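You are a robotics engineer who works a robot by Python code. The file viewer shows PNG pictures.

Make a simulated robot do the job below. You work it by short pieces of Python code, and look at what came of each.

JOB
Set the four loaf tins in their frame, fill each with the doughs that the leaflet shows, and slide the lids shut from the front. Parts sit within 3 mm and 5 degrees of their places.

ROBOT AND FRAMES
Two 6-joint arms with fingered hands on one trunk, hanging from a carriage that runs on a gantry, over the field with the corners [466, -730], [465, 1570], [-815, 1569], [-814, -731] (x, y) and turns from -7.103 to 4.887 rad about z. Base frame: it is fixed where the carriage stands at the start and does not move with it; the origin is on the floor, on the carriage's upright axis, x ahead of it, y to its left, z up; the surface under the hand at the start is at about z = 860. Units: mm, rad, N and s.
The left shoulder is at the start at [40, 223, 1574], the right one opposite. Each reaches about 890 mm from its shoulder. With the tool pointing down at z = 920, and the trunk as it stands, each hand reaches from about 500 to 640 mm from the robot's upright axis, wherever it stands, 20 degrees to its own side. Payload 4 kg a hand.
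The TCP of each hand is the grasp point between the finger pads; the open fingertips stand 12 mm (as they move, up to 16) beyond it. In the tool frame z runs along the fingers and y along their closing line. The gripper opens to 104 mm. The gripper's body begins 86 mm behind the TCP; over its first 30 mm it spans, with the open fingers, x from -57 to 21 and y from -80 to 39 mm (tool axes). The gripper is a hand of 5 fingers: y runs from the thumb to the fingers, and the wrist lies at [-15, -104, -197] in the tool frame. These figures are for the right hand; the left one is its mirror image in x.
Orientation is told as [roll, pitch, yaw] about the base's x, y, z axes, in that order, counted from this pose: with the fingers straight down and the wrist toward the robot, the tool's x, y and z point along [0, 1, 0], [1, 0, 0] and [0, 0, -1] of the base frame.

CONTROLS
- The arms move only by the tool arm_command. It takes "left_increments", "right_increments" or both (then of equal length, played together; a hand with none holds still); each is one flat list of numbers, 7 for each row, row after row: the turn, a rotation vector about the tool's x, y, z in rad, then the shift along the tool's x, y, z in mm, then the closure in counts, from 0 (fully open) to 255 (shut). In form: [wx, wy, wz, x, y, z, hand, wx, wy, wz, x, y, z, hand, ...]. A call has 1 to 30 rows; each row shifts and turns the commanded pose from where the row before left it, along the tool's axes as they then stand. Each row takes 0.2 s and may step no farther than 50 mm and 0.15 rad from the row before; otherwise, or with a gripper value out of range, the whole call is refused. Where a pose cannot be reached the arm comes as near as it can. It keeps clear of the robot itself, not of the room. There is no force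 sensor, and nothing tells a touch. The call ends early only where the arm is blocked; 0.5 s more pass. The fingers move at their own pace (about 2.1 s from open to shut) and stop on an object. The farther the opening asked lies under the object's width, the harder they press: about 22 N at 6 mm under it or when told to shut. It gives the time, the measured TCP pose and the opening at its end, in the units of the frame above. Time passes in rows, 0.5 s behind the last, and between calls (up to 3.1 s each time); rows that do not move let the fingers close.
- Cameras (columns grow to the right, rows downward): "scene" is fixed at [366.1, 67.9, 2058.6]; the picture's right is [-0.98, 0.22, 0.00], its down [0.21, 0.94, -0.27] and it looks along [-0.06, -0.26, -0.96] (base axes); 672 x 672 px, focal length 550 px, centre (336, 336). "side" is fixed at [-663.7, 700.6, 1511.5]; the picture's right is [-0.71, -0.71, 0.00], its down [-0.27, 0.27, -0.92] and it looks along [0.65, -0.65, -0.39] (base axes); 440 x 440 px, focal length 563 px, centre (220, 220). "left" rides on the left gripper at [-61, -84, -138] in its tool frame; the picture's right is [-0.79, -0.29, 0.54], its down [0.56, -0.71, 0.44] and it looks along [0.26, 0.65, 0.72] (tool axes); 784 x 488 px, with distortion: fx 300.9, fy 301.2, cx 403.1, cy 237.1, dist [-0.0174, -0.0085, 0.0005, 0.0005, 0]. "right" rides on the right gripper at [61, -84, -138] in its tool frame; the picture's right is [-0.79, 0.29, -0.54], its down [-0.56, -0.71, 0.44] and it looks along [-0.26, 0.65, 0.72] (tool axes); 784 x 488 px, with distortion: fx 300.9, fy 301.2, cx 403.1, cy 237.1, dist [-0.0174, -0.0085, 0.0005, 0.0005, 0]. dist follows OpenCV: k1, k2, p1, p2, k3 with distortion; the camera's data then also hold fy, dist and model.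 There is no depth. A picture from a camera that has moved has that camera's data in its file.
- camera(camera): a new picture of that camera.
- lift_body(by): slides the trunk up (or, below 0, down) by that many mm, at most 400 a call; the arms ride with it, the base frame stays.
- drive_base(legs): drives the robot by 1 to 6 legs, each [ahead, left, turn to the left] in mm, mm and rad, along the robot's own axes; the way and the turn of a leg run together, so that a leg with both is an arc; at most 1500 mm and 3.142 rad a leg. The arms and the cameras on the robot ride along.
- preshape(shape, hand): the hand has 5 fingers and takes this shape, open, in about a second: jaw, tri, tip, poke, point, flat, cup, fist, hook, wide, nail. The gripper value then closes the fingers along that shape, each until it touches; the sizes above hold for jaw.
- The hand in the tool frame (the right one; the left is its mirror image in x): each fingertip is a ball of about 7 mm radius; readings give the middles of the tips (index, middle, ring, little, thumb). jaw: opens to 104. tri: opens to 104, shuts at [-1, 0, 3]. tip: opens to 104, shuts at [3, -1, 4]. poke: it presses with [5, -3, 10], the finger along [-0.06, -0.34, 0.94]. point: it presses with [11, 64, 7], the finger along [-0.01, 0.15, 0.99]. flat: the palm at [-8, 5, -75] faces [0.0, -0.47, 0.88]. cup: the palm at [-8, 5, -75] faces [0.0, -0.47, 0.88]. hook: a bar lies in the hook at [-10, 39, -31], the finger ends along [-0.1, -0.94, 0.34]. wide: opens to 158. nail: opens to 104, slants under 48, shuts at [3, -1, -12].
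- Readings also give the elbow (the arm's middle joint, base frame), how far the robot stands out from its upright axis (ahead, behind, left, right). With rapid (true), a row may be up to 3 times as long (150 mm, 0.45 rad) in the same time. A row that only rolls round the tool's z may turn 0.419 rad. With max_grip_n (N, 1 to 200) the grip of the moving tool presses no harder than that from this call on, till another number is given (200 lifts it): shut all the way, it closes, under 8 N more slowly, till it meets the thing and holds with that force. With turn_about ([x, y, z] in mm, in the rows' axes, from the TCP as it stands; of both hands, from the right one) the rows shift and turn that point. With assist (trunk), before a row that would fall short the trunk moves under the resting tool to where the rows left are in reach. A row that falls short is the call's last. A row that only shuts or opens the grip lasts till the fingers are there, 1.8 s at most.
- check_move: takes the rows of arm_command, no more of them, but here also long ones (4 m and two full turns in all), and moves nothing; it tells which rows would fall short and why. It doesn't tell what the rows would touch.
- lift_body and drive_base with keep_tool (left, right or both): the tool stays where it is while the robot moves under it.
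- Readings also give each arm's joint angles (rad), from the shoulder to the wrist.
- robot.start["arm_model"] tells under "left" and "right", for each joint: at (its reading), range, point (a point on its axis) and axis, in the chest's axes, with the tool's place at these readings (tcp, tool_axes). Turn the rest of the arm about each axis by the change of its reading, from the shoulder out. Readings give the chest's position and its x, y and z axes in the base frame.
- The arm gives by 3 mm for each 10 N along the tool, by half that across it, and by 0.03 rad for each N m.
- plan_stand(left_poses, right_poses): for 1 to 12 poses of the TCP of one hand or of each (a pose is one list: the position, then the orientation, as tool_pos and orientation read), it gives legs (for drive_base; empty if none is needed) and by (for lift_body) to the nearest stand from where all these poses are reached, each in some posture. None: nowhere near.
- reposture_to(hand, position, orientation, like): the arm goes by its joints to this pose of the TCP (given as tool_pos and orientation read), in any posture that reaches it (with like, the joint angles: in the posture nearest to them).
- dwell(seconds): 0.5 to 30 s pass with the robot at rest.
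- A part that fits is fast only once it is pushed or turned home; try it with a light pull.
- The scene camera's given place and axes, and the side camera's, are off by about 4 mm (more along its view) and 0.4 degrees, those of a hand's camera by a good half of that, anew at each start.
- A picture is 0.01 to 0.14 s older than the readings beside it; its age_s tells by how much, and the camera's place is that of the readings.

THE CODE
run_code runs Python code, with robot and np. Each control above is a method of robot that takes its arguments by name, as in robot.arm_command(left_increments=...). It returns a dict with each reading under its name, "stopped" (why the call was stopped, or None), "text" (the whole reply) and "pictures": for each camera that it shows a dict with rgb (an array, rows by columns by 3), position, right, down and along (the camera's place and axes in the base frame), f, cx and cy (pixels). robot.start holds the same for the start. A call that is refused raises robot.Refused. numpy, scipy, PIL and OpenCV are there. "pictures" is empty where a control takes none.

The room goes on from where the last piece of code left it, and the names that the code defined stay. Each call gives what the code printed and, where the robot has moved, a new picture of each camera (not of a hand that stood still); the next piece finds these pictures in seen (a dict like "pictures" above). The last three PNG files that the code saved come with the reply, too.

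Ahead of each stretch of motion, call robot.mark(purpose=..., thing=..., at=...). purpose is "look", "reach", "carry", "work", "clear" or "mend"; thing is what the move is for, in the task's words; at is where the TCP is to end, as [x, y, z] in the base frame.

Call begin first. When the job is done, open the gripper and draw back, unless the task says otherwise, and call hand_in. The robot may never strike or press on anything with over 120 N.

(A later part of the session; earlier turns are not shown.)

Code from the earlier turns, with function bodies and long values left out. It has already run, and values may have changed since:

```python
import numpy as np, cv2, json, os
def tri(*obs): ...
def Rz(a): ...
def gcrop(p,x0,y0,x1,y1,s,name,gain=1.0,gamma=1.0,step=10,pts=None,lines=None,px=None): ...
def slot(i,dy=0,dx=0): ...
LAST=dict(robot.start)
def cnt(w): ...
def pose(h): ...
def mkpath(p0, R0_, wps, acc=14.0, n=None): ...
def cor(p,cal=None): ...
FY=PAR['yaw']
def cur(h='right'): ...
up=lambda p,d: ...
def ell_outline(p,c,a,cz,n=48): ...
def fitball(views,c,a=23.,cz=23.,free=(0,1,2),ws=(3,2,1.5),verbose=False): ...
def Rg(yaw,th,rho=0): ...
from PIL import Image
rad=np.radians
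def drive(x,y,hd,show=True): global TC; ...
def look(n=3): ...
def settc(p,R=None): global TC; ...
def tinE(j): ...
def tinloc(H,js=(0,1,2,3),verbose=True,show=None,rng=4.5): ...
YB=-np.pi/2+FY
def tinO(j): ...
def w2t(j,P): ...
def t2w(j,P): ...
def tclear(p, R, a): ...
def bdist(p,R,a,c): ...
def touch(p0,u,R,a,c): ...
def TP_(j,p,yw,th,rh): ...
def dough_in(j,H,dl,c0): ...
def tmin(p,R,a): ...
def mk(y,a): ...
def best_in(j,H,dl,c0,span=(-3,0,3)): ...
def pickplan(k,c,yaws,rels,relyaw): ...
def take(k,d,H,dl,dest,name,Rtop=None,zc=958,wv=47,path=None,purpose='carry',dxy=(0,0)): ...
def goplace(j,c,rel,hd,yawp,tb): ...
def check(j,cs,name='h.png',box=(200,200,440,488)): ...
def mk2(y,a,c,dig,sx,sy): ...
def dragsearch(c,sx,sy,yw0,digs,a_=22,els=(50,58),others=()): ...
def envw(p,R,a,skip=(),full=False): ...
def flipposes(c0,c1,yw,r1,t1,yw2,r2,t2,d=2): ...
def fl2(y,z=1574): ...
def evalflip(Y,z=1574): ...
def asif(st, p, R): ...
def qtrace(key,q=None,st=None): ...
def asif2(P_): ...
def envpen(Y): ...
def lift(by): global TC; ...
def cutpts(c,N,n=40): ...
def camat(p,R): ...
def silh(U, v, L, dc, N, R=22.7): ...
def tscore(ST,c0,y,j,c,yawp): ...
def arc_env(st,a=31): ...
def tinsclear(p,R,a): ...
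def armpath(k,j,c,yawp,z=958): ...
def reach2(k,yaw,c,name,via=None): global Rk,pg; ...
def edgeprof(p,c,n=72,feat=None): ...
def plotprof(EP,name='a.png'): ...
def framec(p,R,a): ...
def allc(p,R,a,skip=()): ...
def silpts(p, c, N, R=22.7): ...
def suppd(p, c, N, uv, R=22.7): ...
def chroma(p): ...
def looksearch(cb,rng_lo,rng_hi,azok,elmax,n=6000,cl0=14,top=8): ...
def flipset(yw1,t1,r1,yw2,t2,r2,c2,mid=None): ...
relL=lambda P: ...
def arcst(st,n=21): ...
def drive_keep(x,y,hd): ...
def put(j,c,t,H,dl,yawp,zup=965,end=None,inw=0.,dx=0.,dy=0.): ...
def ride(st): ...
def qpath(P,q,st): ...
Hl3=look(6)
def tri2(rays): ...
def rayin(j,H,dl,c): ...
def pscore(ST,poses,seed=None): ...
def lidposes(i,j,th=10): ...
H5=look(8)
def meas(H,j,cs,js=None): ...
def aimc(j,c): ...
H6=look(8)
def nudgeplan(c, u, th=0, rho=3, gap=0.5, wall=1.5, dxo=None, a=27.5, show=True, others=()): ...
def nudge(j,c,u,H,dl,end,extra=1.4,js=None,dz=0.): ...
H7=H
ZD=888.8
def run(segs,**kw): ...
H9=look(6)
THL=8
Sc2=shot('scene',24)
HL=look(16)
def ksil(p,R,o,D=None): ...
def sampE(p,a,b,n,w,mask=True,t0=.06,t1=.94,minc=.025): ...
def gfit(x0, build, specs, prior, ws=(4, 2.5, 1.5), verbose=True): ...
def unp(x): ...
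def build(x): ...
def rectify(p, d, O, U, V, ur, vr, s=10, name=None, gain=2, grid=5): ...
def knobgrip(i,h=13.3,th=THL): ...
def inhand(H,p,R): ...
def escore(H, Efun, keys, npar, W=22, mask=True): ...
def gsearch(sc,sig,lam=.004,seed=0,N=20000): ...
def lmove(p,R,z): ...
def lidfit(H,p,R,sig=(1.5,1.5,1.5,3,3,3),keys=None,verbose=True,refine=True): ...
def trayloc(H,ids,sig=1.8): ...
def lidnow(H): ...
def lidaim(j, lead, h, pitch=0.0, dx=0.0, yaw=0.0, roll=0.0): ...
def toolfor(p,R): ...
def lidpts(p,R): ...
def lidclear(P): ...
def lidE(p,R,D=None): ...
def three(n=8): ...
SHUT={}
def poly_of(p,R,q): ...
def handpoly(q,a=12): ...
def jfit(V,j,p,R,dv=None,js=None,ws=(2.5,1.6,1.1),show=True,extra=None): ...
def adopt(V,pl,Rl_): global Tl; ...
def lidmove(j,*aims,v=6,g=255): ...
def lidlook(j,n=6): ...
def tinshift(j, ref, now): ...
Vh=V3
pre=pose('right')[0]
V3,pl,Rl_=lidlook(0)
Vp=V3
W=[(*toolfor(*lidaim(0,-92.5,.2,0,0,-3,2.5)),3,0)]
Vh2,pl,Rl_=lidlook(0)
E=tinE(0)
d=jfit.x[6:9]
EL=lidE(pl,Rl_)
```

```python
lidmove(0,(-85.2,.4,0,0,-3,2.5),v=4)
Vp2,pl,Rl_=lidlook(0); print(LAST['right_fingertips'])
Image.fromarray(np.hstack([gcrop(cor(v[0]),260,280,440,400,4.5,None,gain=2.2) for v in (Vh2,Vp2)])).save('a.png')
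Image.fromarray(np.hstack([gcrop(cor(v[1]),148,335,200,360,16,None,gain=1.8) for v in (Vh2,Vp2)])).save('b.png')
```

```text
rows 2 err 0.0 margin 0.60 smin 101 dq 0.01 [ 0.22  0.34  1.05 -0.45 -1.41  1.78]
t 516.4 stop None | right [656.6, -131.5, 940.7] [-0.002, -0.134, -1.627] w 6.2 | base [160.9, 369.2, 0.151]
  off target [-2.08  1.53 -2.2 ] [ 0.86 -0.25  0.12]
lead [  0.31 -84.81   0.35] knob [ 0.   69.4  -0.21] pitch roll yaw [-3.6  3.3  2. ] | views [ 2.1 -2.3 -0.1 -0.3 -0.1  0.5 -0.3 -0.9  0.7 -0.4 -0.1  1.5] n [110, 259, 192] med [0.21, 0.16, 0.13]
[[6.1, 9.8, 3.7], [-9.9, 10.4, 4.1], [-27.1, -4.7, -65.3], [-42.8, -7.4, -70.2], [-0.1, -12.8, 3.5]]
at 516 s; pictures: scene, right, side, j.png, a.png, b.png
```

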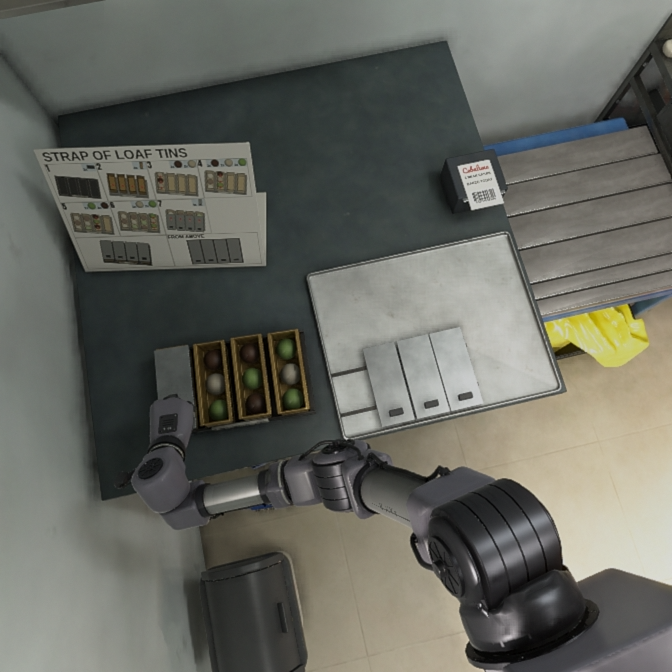

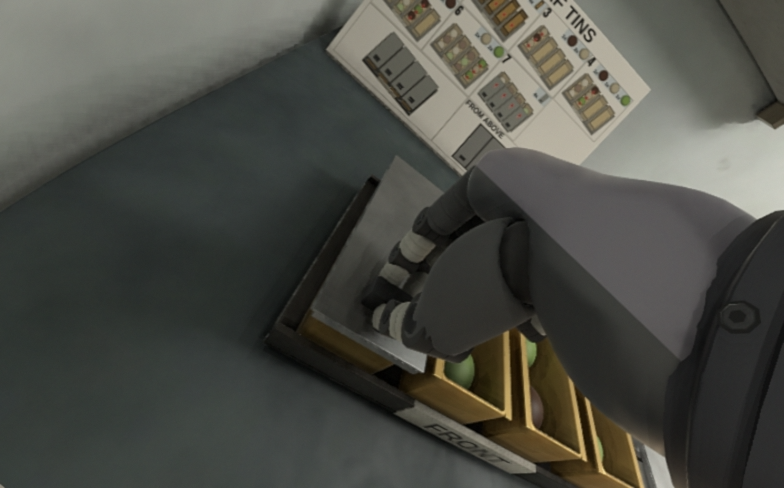

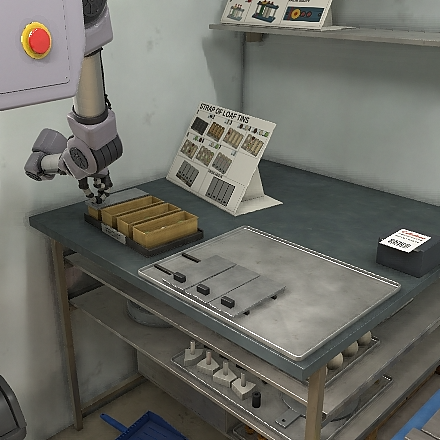

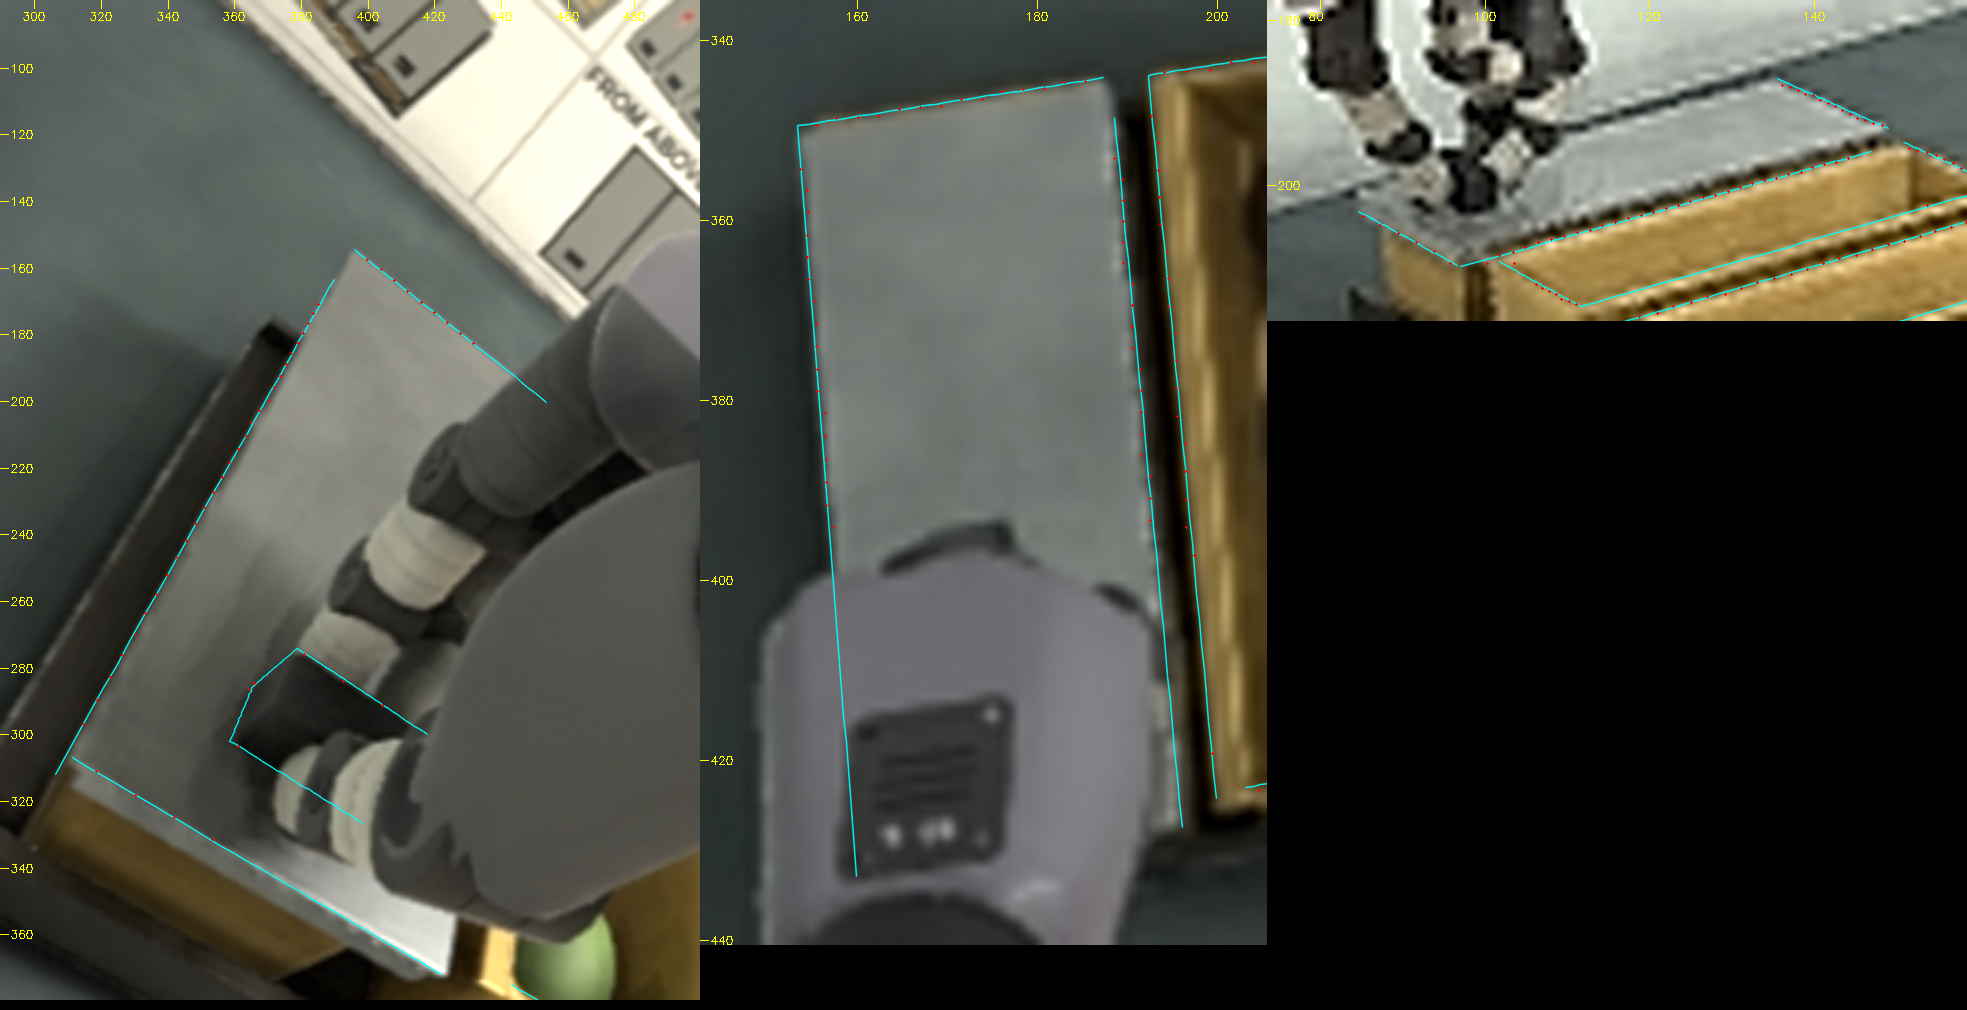

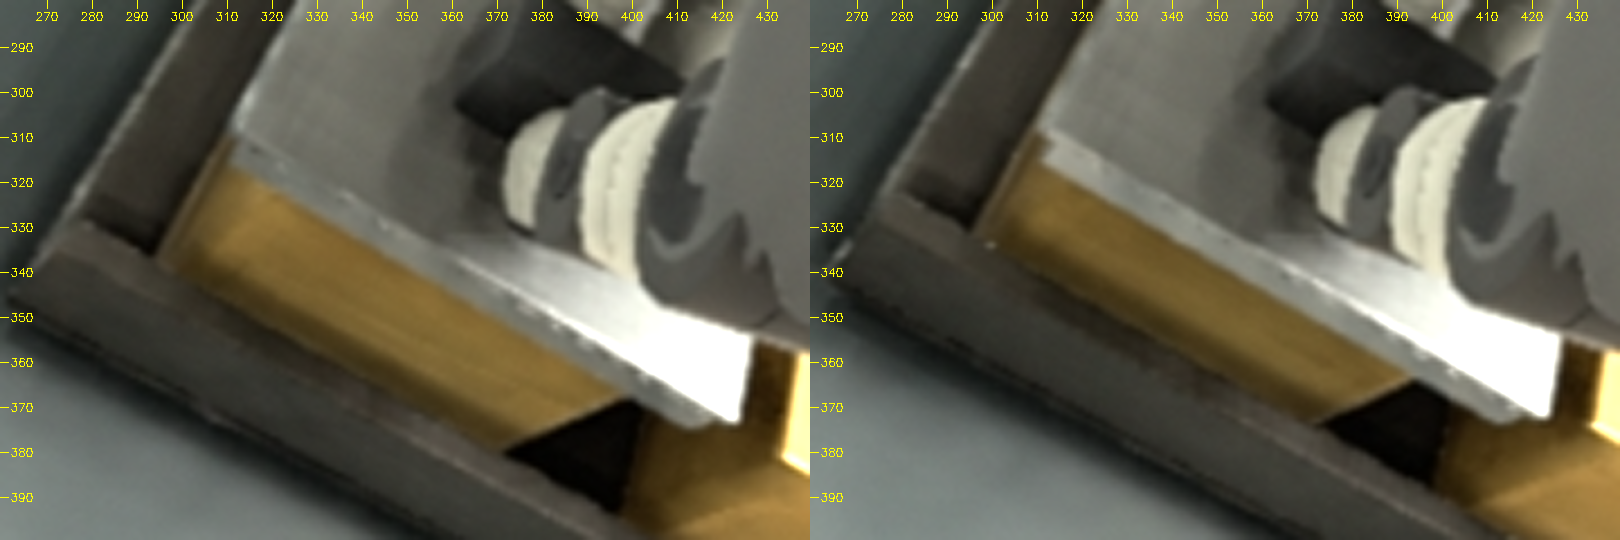

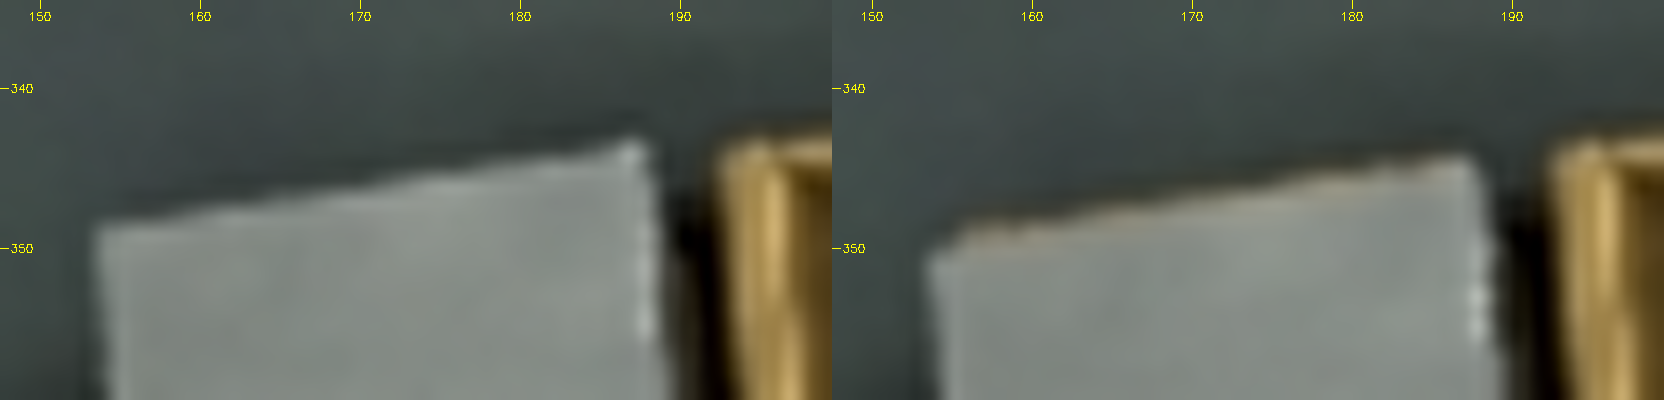

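```python
def shutlid(j,lead=-90,**k):
    lidmove(j,(lead,.6,0,0,-2,2.5),v=3)
def letgo(end):
    p,R=cur(); robot.mark(purpose='clear',thing='lid',at=np.array(end[-1][0]).tolist())
    run([(1,cnt(25)),([(p+[0,2,0]-22*R[:,2],R,14,10)]+end,cnt(25))])
shutlid(0,-89.8)
p,R=cur(); letgo([(np.r_[slot(0,75,-25),978],Rg(YB,THL,0),30,0)])
V3=three(10); pl,Rl_=jfit(V3,0,*lidaim(0,-86.7,0),dv=pose('right')[0]-V3[0]['tool'][0]+[1.9,-1.2,.6])
ST2=np.array([(x,y,h,z) for x in np.arange(-140,141,20) for y in np.arange(330,451,20) for h in np.arange(.1,.46,.05) for z in (1500,)])
SC={i:pscore(ST2,lidposes(i,i,8)) for i in (1,2,3)}
for ks in [[1],[1,2],[2,3],[3]]:
    v=np.min([SC[k] for k in ks],0); o=np.argsort(-v)[:3]; print(ks,[(round(v[k]),ST2[k,:3].round(2).tolist()) for k in o])
```

```text
rows 2 err 0.0 margin 0.60 smin 101 dq 0.02 [ 0.22  0.34  1.04 -0.45 -1.4   1.78]
t 517.0 stop None | right [658.3, -135.1, 943.4] [0.0, -0.132, -1.627] w 6.2 | base [160.9, 369.3, 0.152]
  off target [0.1 2.5 0.3] [ 2.74 -2.34 -0.61]
rows 5 err 0.0 margin 0.44 smin 101 dq 0.10 [ 0.11  0.36  1.31 -0.42 -1.57  1.76]
t 519.5 stop None | right [632.8, -121.4, 976.9] [0.001, -0.136, -1.633] w 24.1 | base [160.9, 369.2, 0.152]
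  off target [ 0.09  1.74 -1.1 ] [ 3.55 -1.23  7.93]
lead [  0.3  -86.22   0.14] knob [ 0.02 67.99  0.66] pitch roll yaw [ 3.3 -0.   1.8] | views [ 2.5 -2.4  0.5 -0.3 -0.   0.6 -0.3 -0.8  0.7 -1.  -2.7  1.5] n [152, 256, 192] med [0.14, 0.17, 0.12]
[1] [(93, [40.0, 370.0, 0.3]), (92, [60.0, 390.0, 0.2]), (90, [40.0, 370.0, 0.25])]
[1, 2] [(67, [0.0, 350.0, 0.25]), (65, [20.0, 370.0, 0.2]), (64, [-20.0, 350.0, 0.35])]
[2, 3] [(68, [-80.0, 350.0, 0.25]), (67, [-60.0, 370.0, 0.2]), (66, [-100.0, 350.0, 0.35])]
[3] [(95, [-120.0, 370.0, 0.3]), (94, [-100.0, 390.0, 0.2]), (94, [-100.0, 370.0, 0.25])]
at 520 s; pictures: scene, right, side, j.png
```

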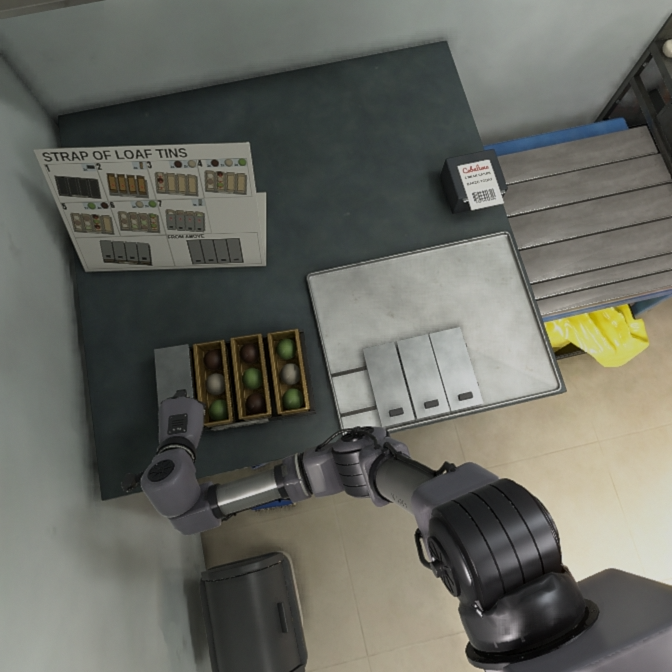

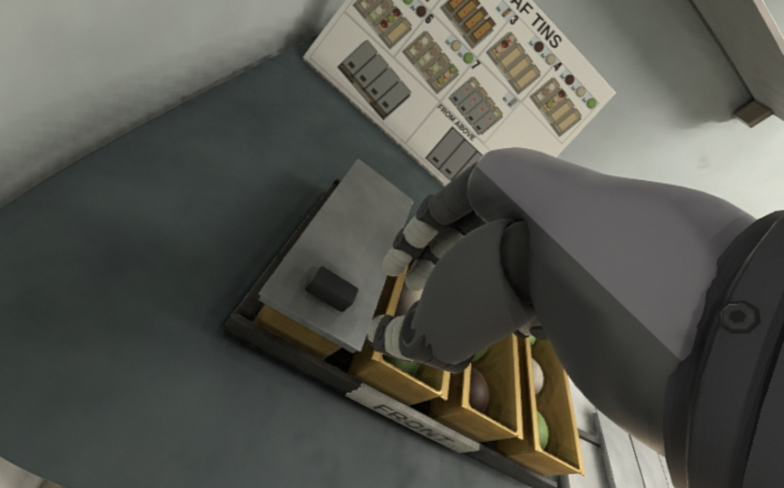

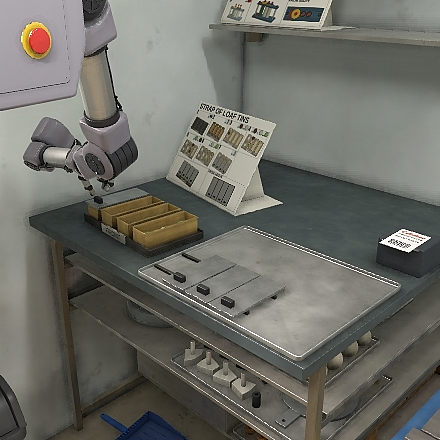

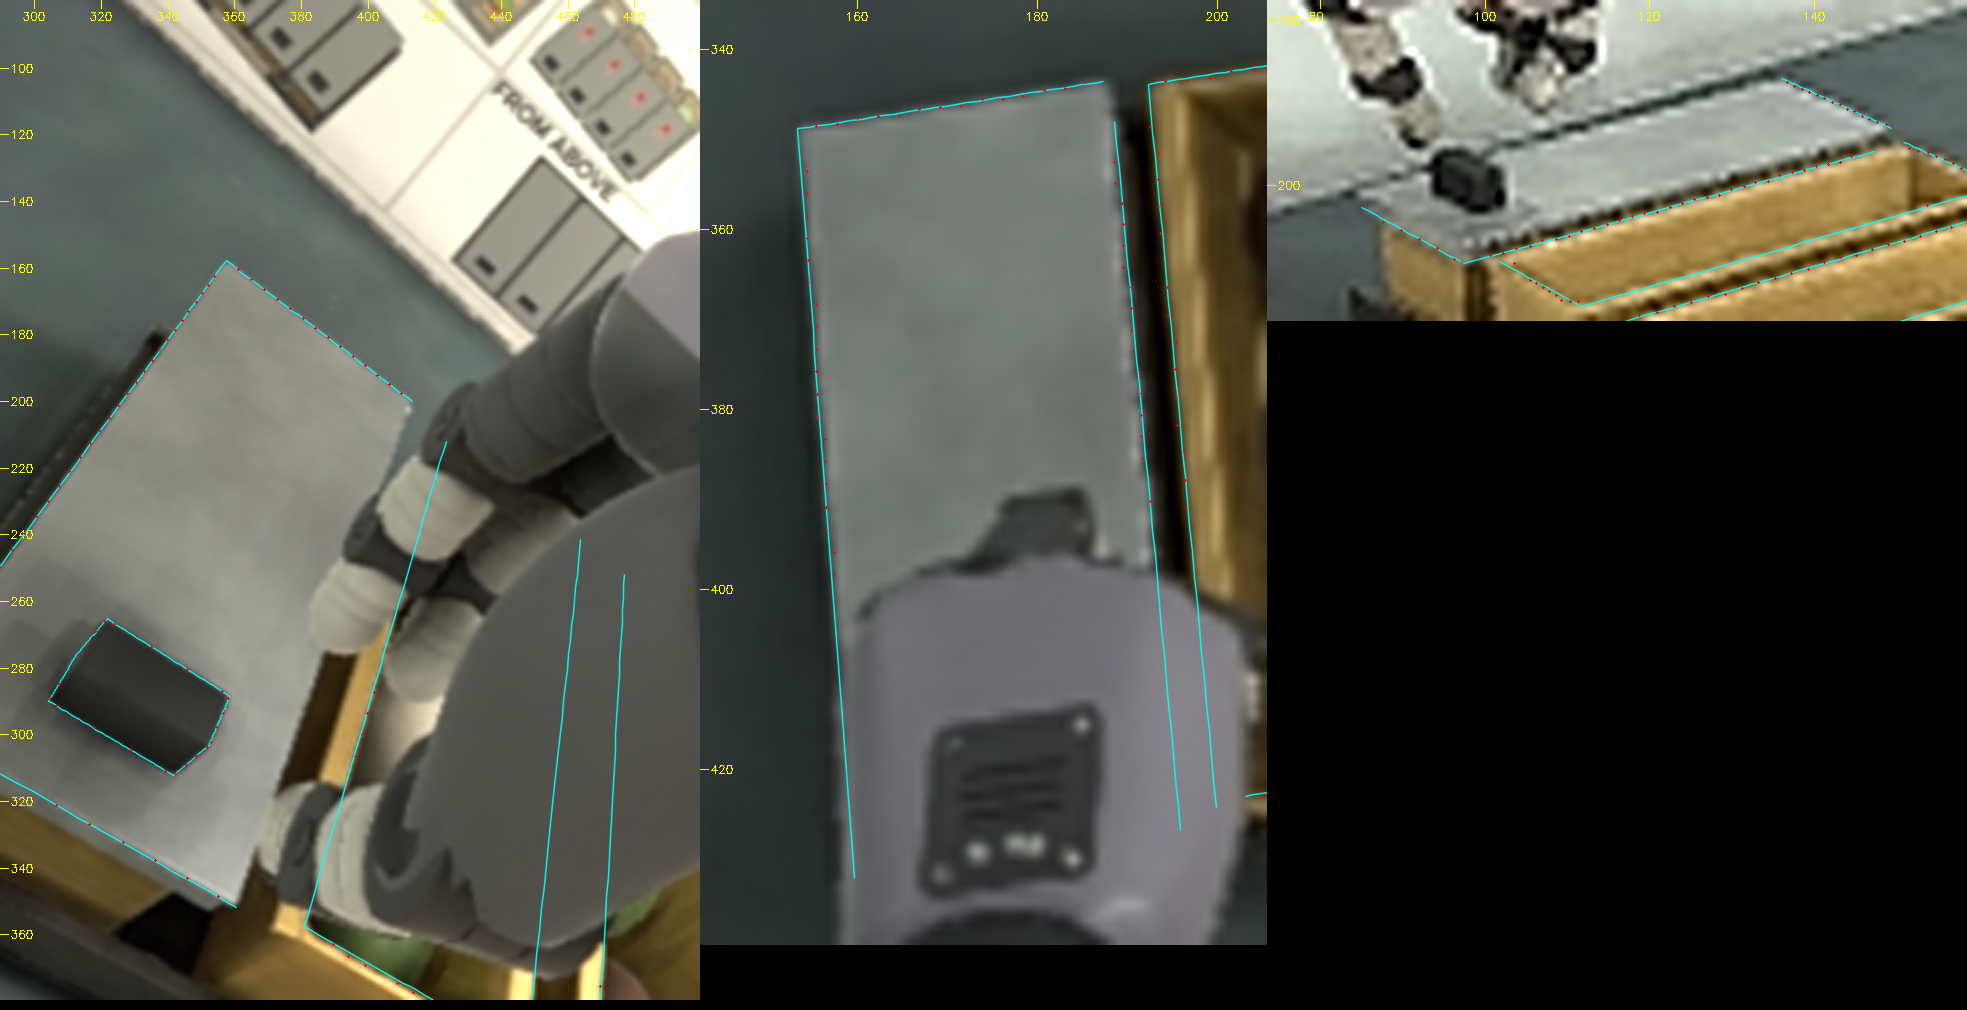

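```python
SHUT[0]=(pl,Rl_); V0=V3; dV0=jfit.x[6:9].copy()
gcrop(cor(V0[0]),210,280,370,410,9,'a.png',gain=3)
gcrop(cor(HL),130,85,390,230,6,'b.png',gain=3.2)
gcrop(cor(Hl3),70,190,330,488,4.5,'c.png',gain=3)
```

```text
at 520 s; pictures: a.png, b.png, c.png
```

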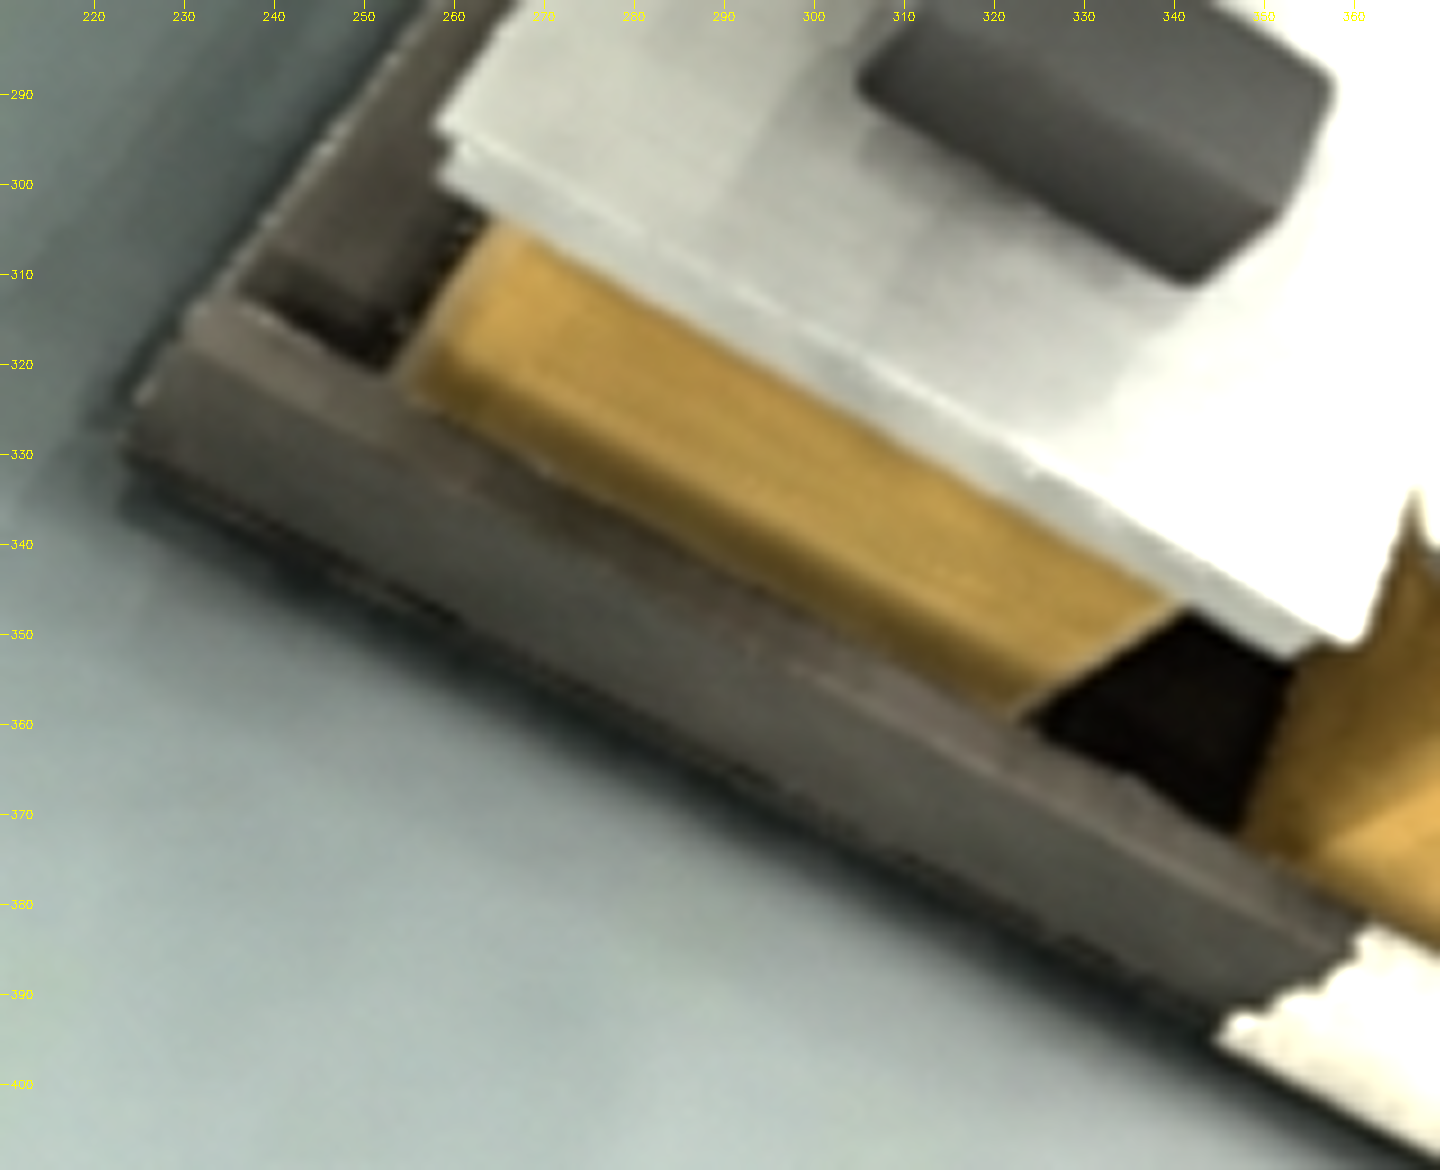

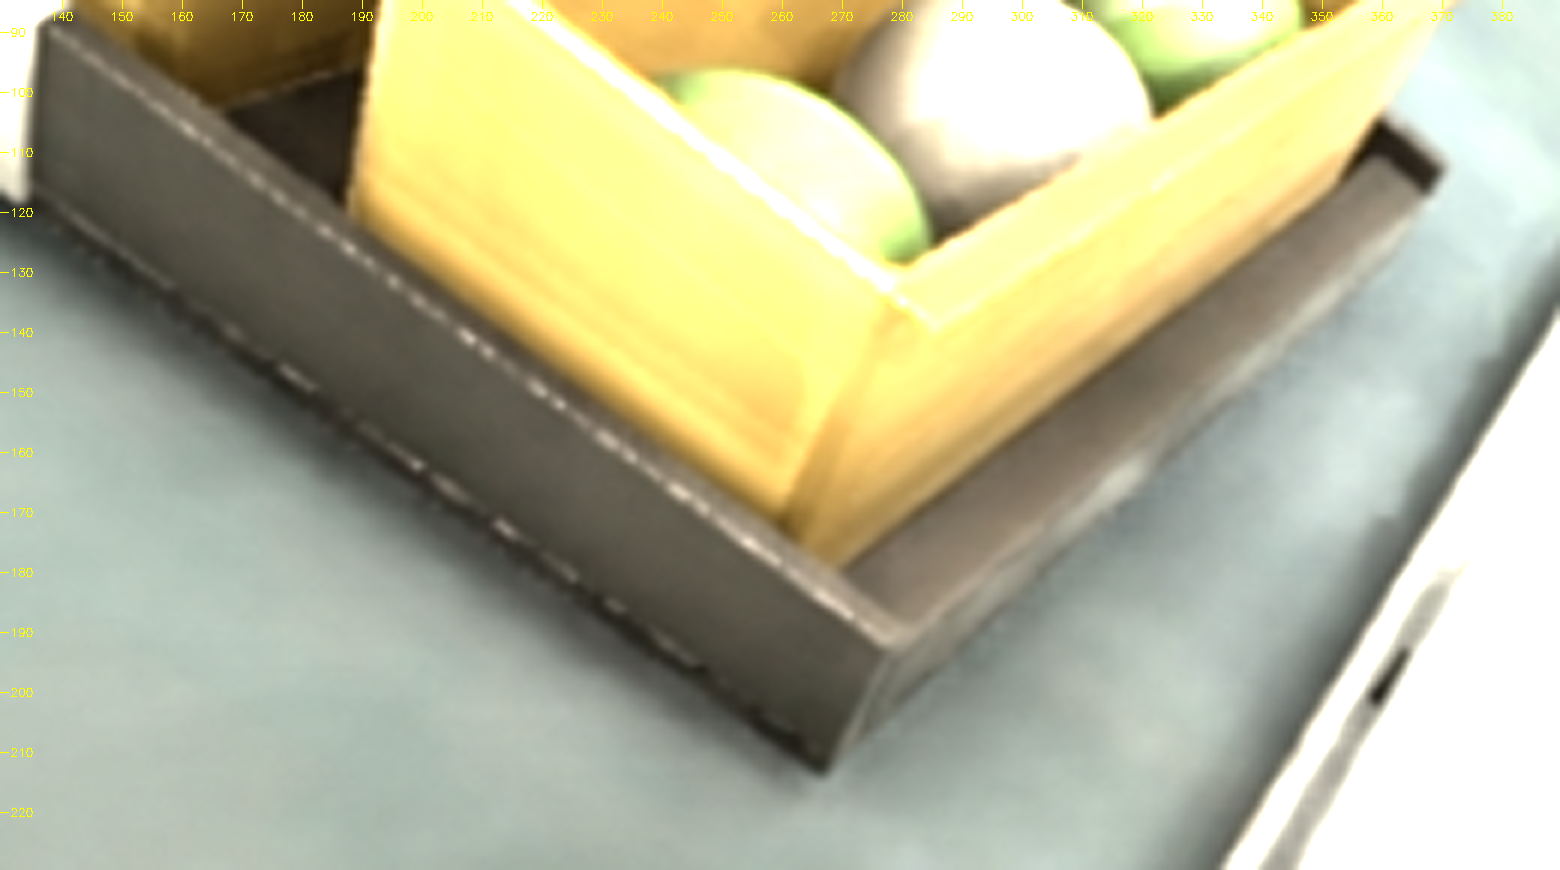

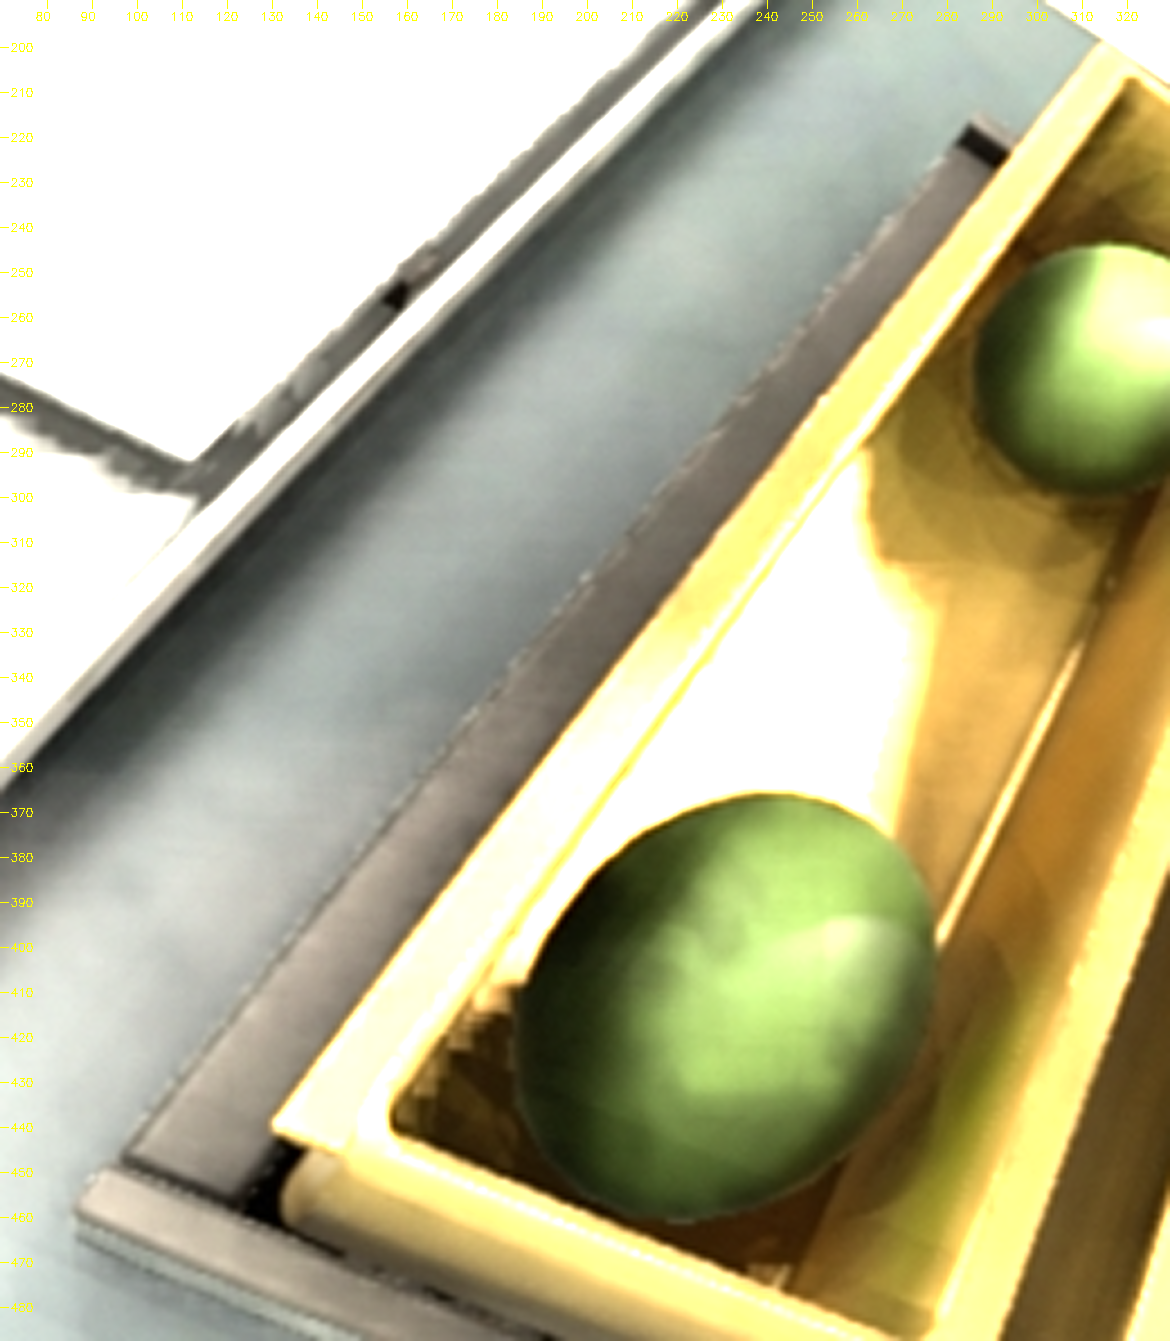

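```python
FC=np.array([532.7,-191.3,0]); w2f=lambda p:(np.array(p)-FC)@Rz(FY); f2w=lambda p:FC+Rz(FY)@np.array(p,float)
def shifted(P,d): q=cor(P); q=dict(q); q['position']=q['position']+d; return q
A_=shifted(HL,np.array([1.8,-1.6,-.2])); B_=shifted(Hl3,np.array([-.6,-1.7,1.2]))
for n,a,b in (('Fo',(277,192),(286.5,215)),('Fi',(281.5,188.5),(283.5,219)),('Bi',(367.5,115),(94,448.5)),('Bo',(370.5,112),(86.5,459))):
    X,r=tri((A_,*a),(B_,*b)); print(n,w2f(X).round(1),r)
VF=[(HL,[1.8,-1.6,-.2]),(Hl3,[-.6,-1.7,1.2]),(V0[0],dV0),(H6,tinloc(H6,rng=4)),(H5,tinloc(H5,rng=4)),(H7,tinloc(H7,rng=4)),(H9,tinloc(H9,rng=4))]
def railE(x):
    yFi,yFo,yBi,yBo,z,xl,xr,yw=x; Q=Rz(yw/1000); f=lambda a,b,c:f2w(Q@[a,b,c])
    return {'Fi':(f(xl,yFi,z),f(xr,yFi,z)),'Fo':(f(xl,yFo,z),f(xr,yFo,z)),'Bi':(f(xl,yBi,z),f(xr,yBi,z)),'Bo':(f(xl,yBo,z),f(xr,yBo,z))}
x0=np.array([89,95,-89,-95,885,-167,167,0.]); E=railE(x0)
ims=[np.array(gcrop(cor(P),*bx,2.2,None,gain=3,step=50,lines=[(a-d,b-d) for a,b in E.values()])) for (P,d),bx in zip([VF[2],VF[3],VF[5]],[(200,150,500,450),(0,150,300,450),(100,150,400,450)])]
Image.fromarray(np.hstack(ims)).save('a.png')
```

```text
Fo [-162.4   91.4  888.3] [0.3, 0.3]
Fi [-162.3   85.8  887.8] [0.2, 0.2]
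Bi [-161.4  -89.4  885. ] [0.9, 0.9]
Bo [-161.4  -94.   887.9] [0.5, 0.5]
tin delta [ 1.  -1.  -0.5] n 287 score 0.82
tin delta [ 2.6 -1.7  0.8] n 272 score 0.79
tin delta [ 3.2 -2.1 -0. ] n 130 score 0.77
tin delta [ 2.9 -2.4  0.9] n 153 score 0.75
at 520 s; pictures: a.png
```

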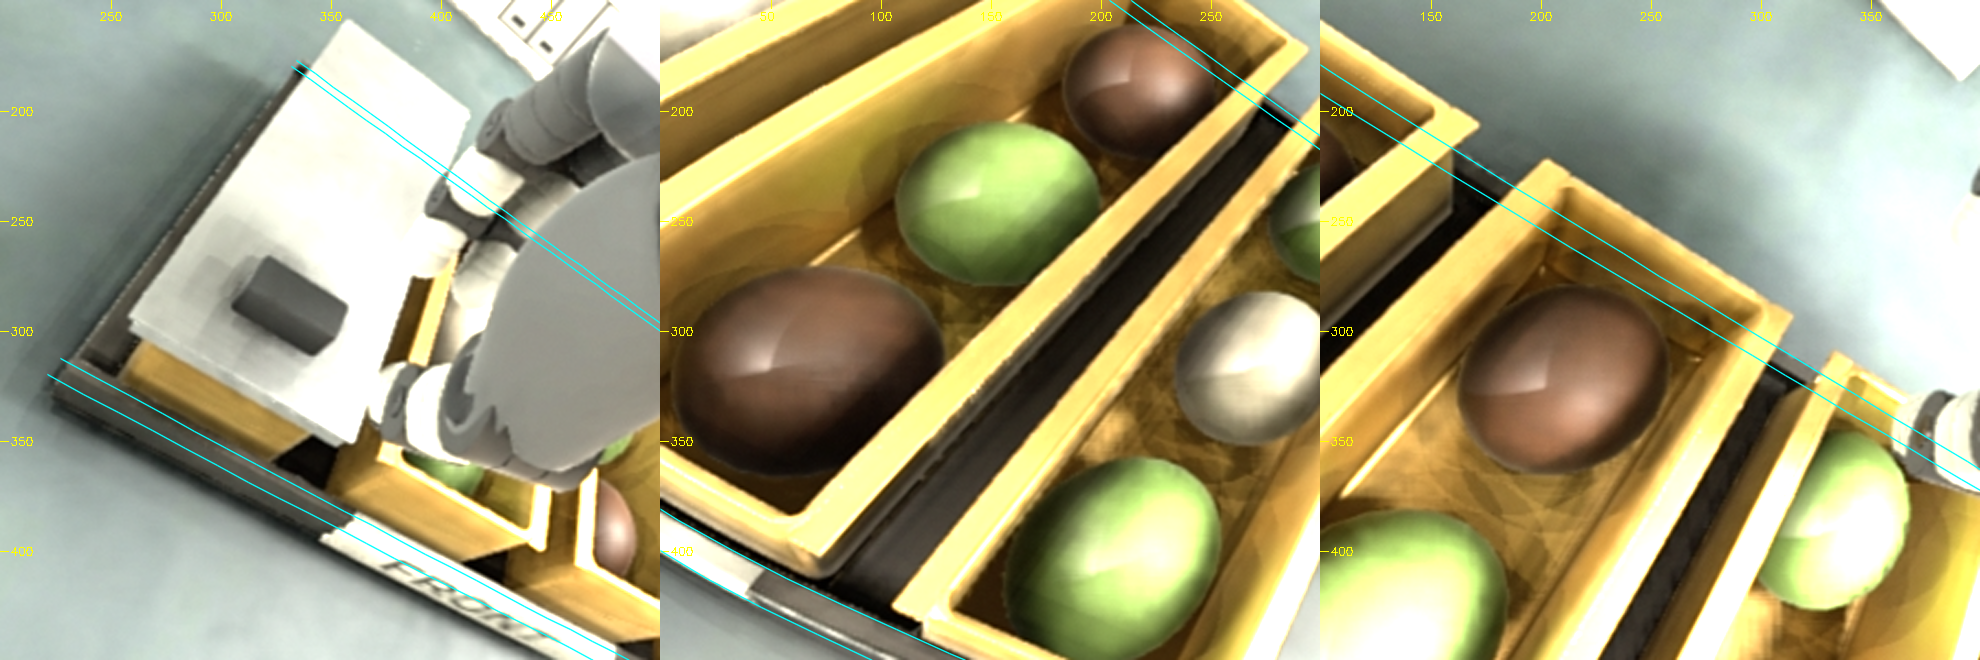

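```python
S_=V0[1]; dS=np.array([-.3,-.1,.6])
for j,c in ((3,(-1.5,1.5)),(3,(0,-56)),(3,(1,56)),(1,(0,-1.5)),(2,(1.4,.3)),(1,(-1.5,56))):
    o=[]
    for P in (S_,Sc2):
        x=fitball([P],t2w(j,np.r_[c,ZD])-dS,22.7,22.6,free=(0,1),ws=(1.2,.9,.7)); o.append(np.ravel(w2t(j,x[:3]+dS))[:2].round(1))
    print(j,o)
for P,js in ((H6,[3]),(HL,[3]),(H7,[2,3])):
    d_=tinloc(P,js=js,rng=4,verbose=False); x,v=best_in(3,P,d_,np.r_[-1.8,1.6,ZD],span=(-1,0,1)); print(x,v,rayin(3,P,d_,x)[1])
pts=np.vstack([ell_outline(S_,t2w(j,np.r_[c,ZD])-dS,22.7,22.6,20)[0] for j,c in ((3,(0,0)),(1,(0,0)),(2,(0,0)))])
gcrop(cor(S_),235,355,310,395,18,'h.png',pts=pts,gain=1.8)
```

```text
3 [array([-2.6,  1.6]), array([-2.6,  1.7])]
3 [array([ -1.4, -55.1]), array([ -1.5, -55. ])]
3 [array([-0.1, 57.1]), array([-0. , 57.1])]
1 [array([-0.3, -0.5]), array([-0.2, -0.7])]
2 [array([0.3, 0.7]), array([0.3, 0.6])]
1 [array([-1. , 57.3]), array([-0.9, 57.4])]
[ -1.86   1.59 888.8 ] 9 [-0.1  -0.43 -0.9 ]
[ -1.36  -0.47 888.8 ] 9 [ 0.28 -0.8  -0.53]
[ -2.17   1.4  888.8 ] 9 [-0.37  0.09 -0.92]
at 520 s; pictures: h.png
```

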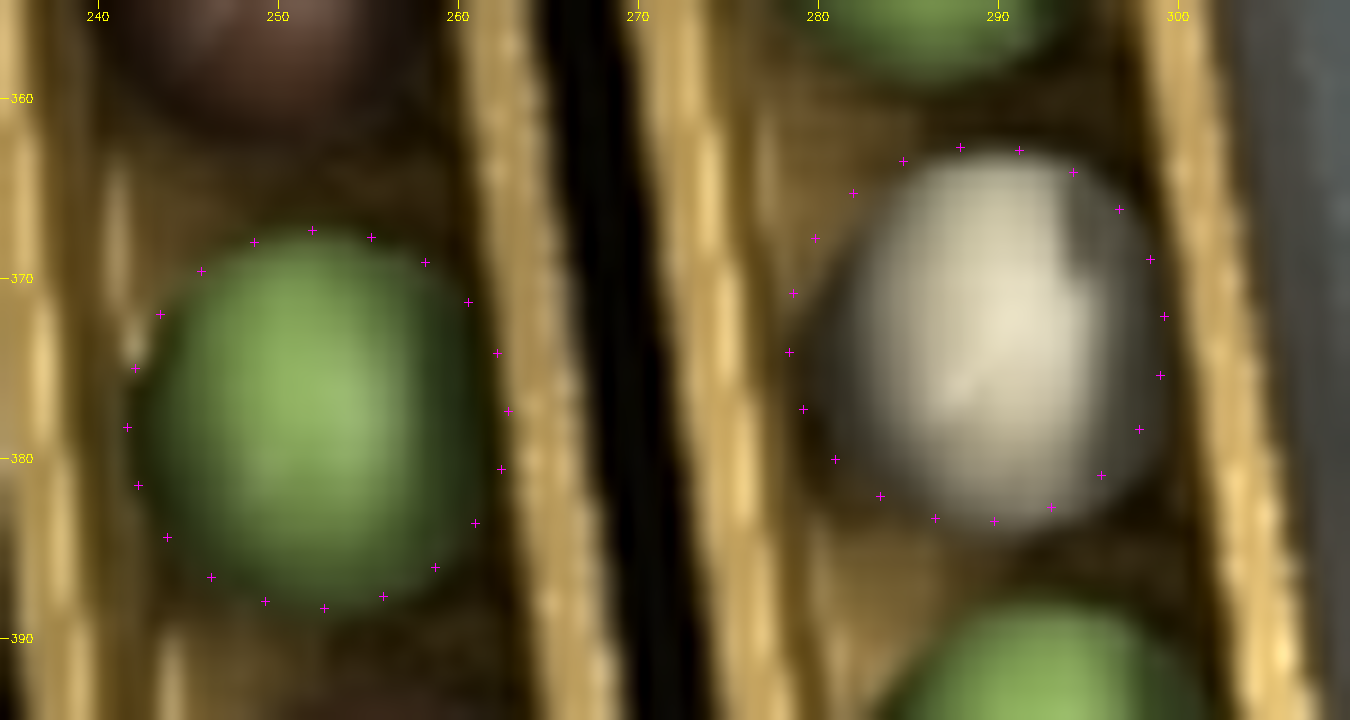

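```python
cM=np.array([-2.2,1.4,ZD]); uM=np.array([2.2,-1.4]); un=uM/np.linalg.norm(uM); aN=19.7
RtM=Rg(rad(-70),0,0); hd_=15.; tipM=cM+np.r_[-un*hd_,np.sqrt(30.2**2-hd_**2)]; pM=tipM-RtM@[0,-20.1,3.1]
print(pM,tclear(pM,RtM,aN),bdist(pM,RtM,aN,cM),[bdist(pM+np.r_[uM*1.6,0],RtM,aN,np.array([0,y,ZD]))[:2] for y in (-56,56)],tclear(pM+np.r_[uM*1.6,0],RtM,aN))
RwM=Rz(FY)@RtM; stL=(20,370,.2); print(pscore(np.array([[*stL,1500]]),[(t2w(3,pM+[0,0,35]),RwM),(t2w(3,pM),RwM)]),ride(stL)[0],arc_env(stL,20))
settc(V0[0]['tool'][0]+dV0,V0[0]['tool'][1])
robot.mark(purpose='mend',thing='white dough, middle of the fourth tin',at=t2w(3,pM).tolist())
drive(*stL); H=look(1); settc(.5*(H['tool'][0]+pose('right')[0])+[1.5,-1.5,.3])
hv=t2w(3,pM+[0,0,32]); W=[(up(hv,10),RwM,40,10),(hv,RwM,15,0)]; print(min(tinsclear(p,R,aN) for p,R in mkpath(*cur(),W)))
run([(W,cnt(25))]); H=look(6); dv=tinloc(H,js=[1,2,3],rng=4.5,show='t.png'); print(LAST['right_fingertips'],pose('right')[0]-H['tool'][0])
for js in ([3],[2],[2,3]): tinloc(H,js=js,rng=4.5)
```

```text
[ -7.98  -9.43 918.11] {'side': (-1.3, 'th1.0'), 'end': (30.0, 'mid1.8'), 'floor': (34.8, 'mid0.0')} (-0.04, 'th0.0', array([ 0.42, -0.26, -0.87])) [(4.9, 'mid0.0'), (26.46, 'th0.3')] {'side': (2.1, 'th1.0'), 'end': (28.0, 'mid1.8'), 'floor': (34.8, 'mid0.0')}
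[98.34] [516.71 -98.31 978.  ] (35.4, 'tins', 'th0.0')
t 521.1 stop None stand [  18.3  370.1    0.2 1500.5] aim [ 20.  370.    0.2] meas-cmd [-1.42  0.81 -0.05] [-1.13  1.05 -1.56]
(9.8, 'tins', 'mid0.0')
rows 7 err 0.0 margin 0.46 smin 97 dq 0.14 [-0.46  0.76  1.59  0.05 -1.18  1.8 ]
t 522.9 stop None | right [403.3, -190.7, 950.4] [0.004, -0.002, -1.292] w 24.1 | base [15.1, 372.5, 0.205]
  off target [-2.62  0.48  0.29] [-0.82 -4.4  -0.27]
tin delta [1.8 0.1 0.7] n 296 score 0.75
[[6.6, 19.5, 4.1], [-10.2, 18.1, 2.8], [-25.3, -7.4, -54.8], [-41.8, -10.0, -61.8], [-0.7, -19.0, 2.3]] [0.14 0.04 0.06]
tin delta [2.  0.1 0.7] n 75 score 0.76
tin delta [1.5 0.2 1.3] n 120 score 0.81
tin delta [1.9 0.1 0.6] n 195 score 0.76
at 523 s; pictures: scene, right, left, side, t.png
```

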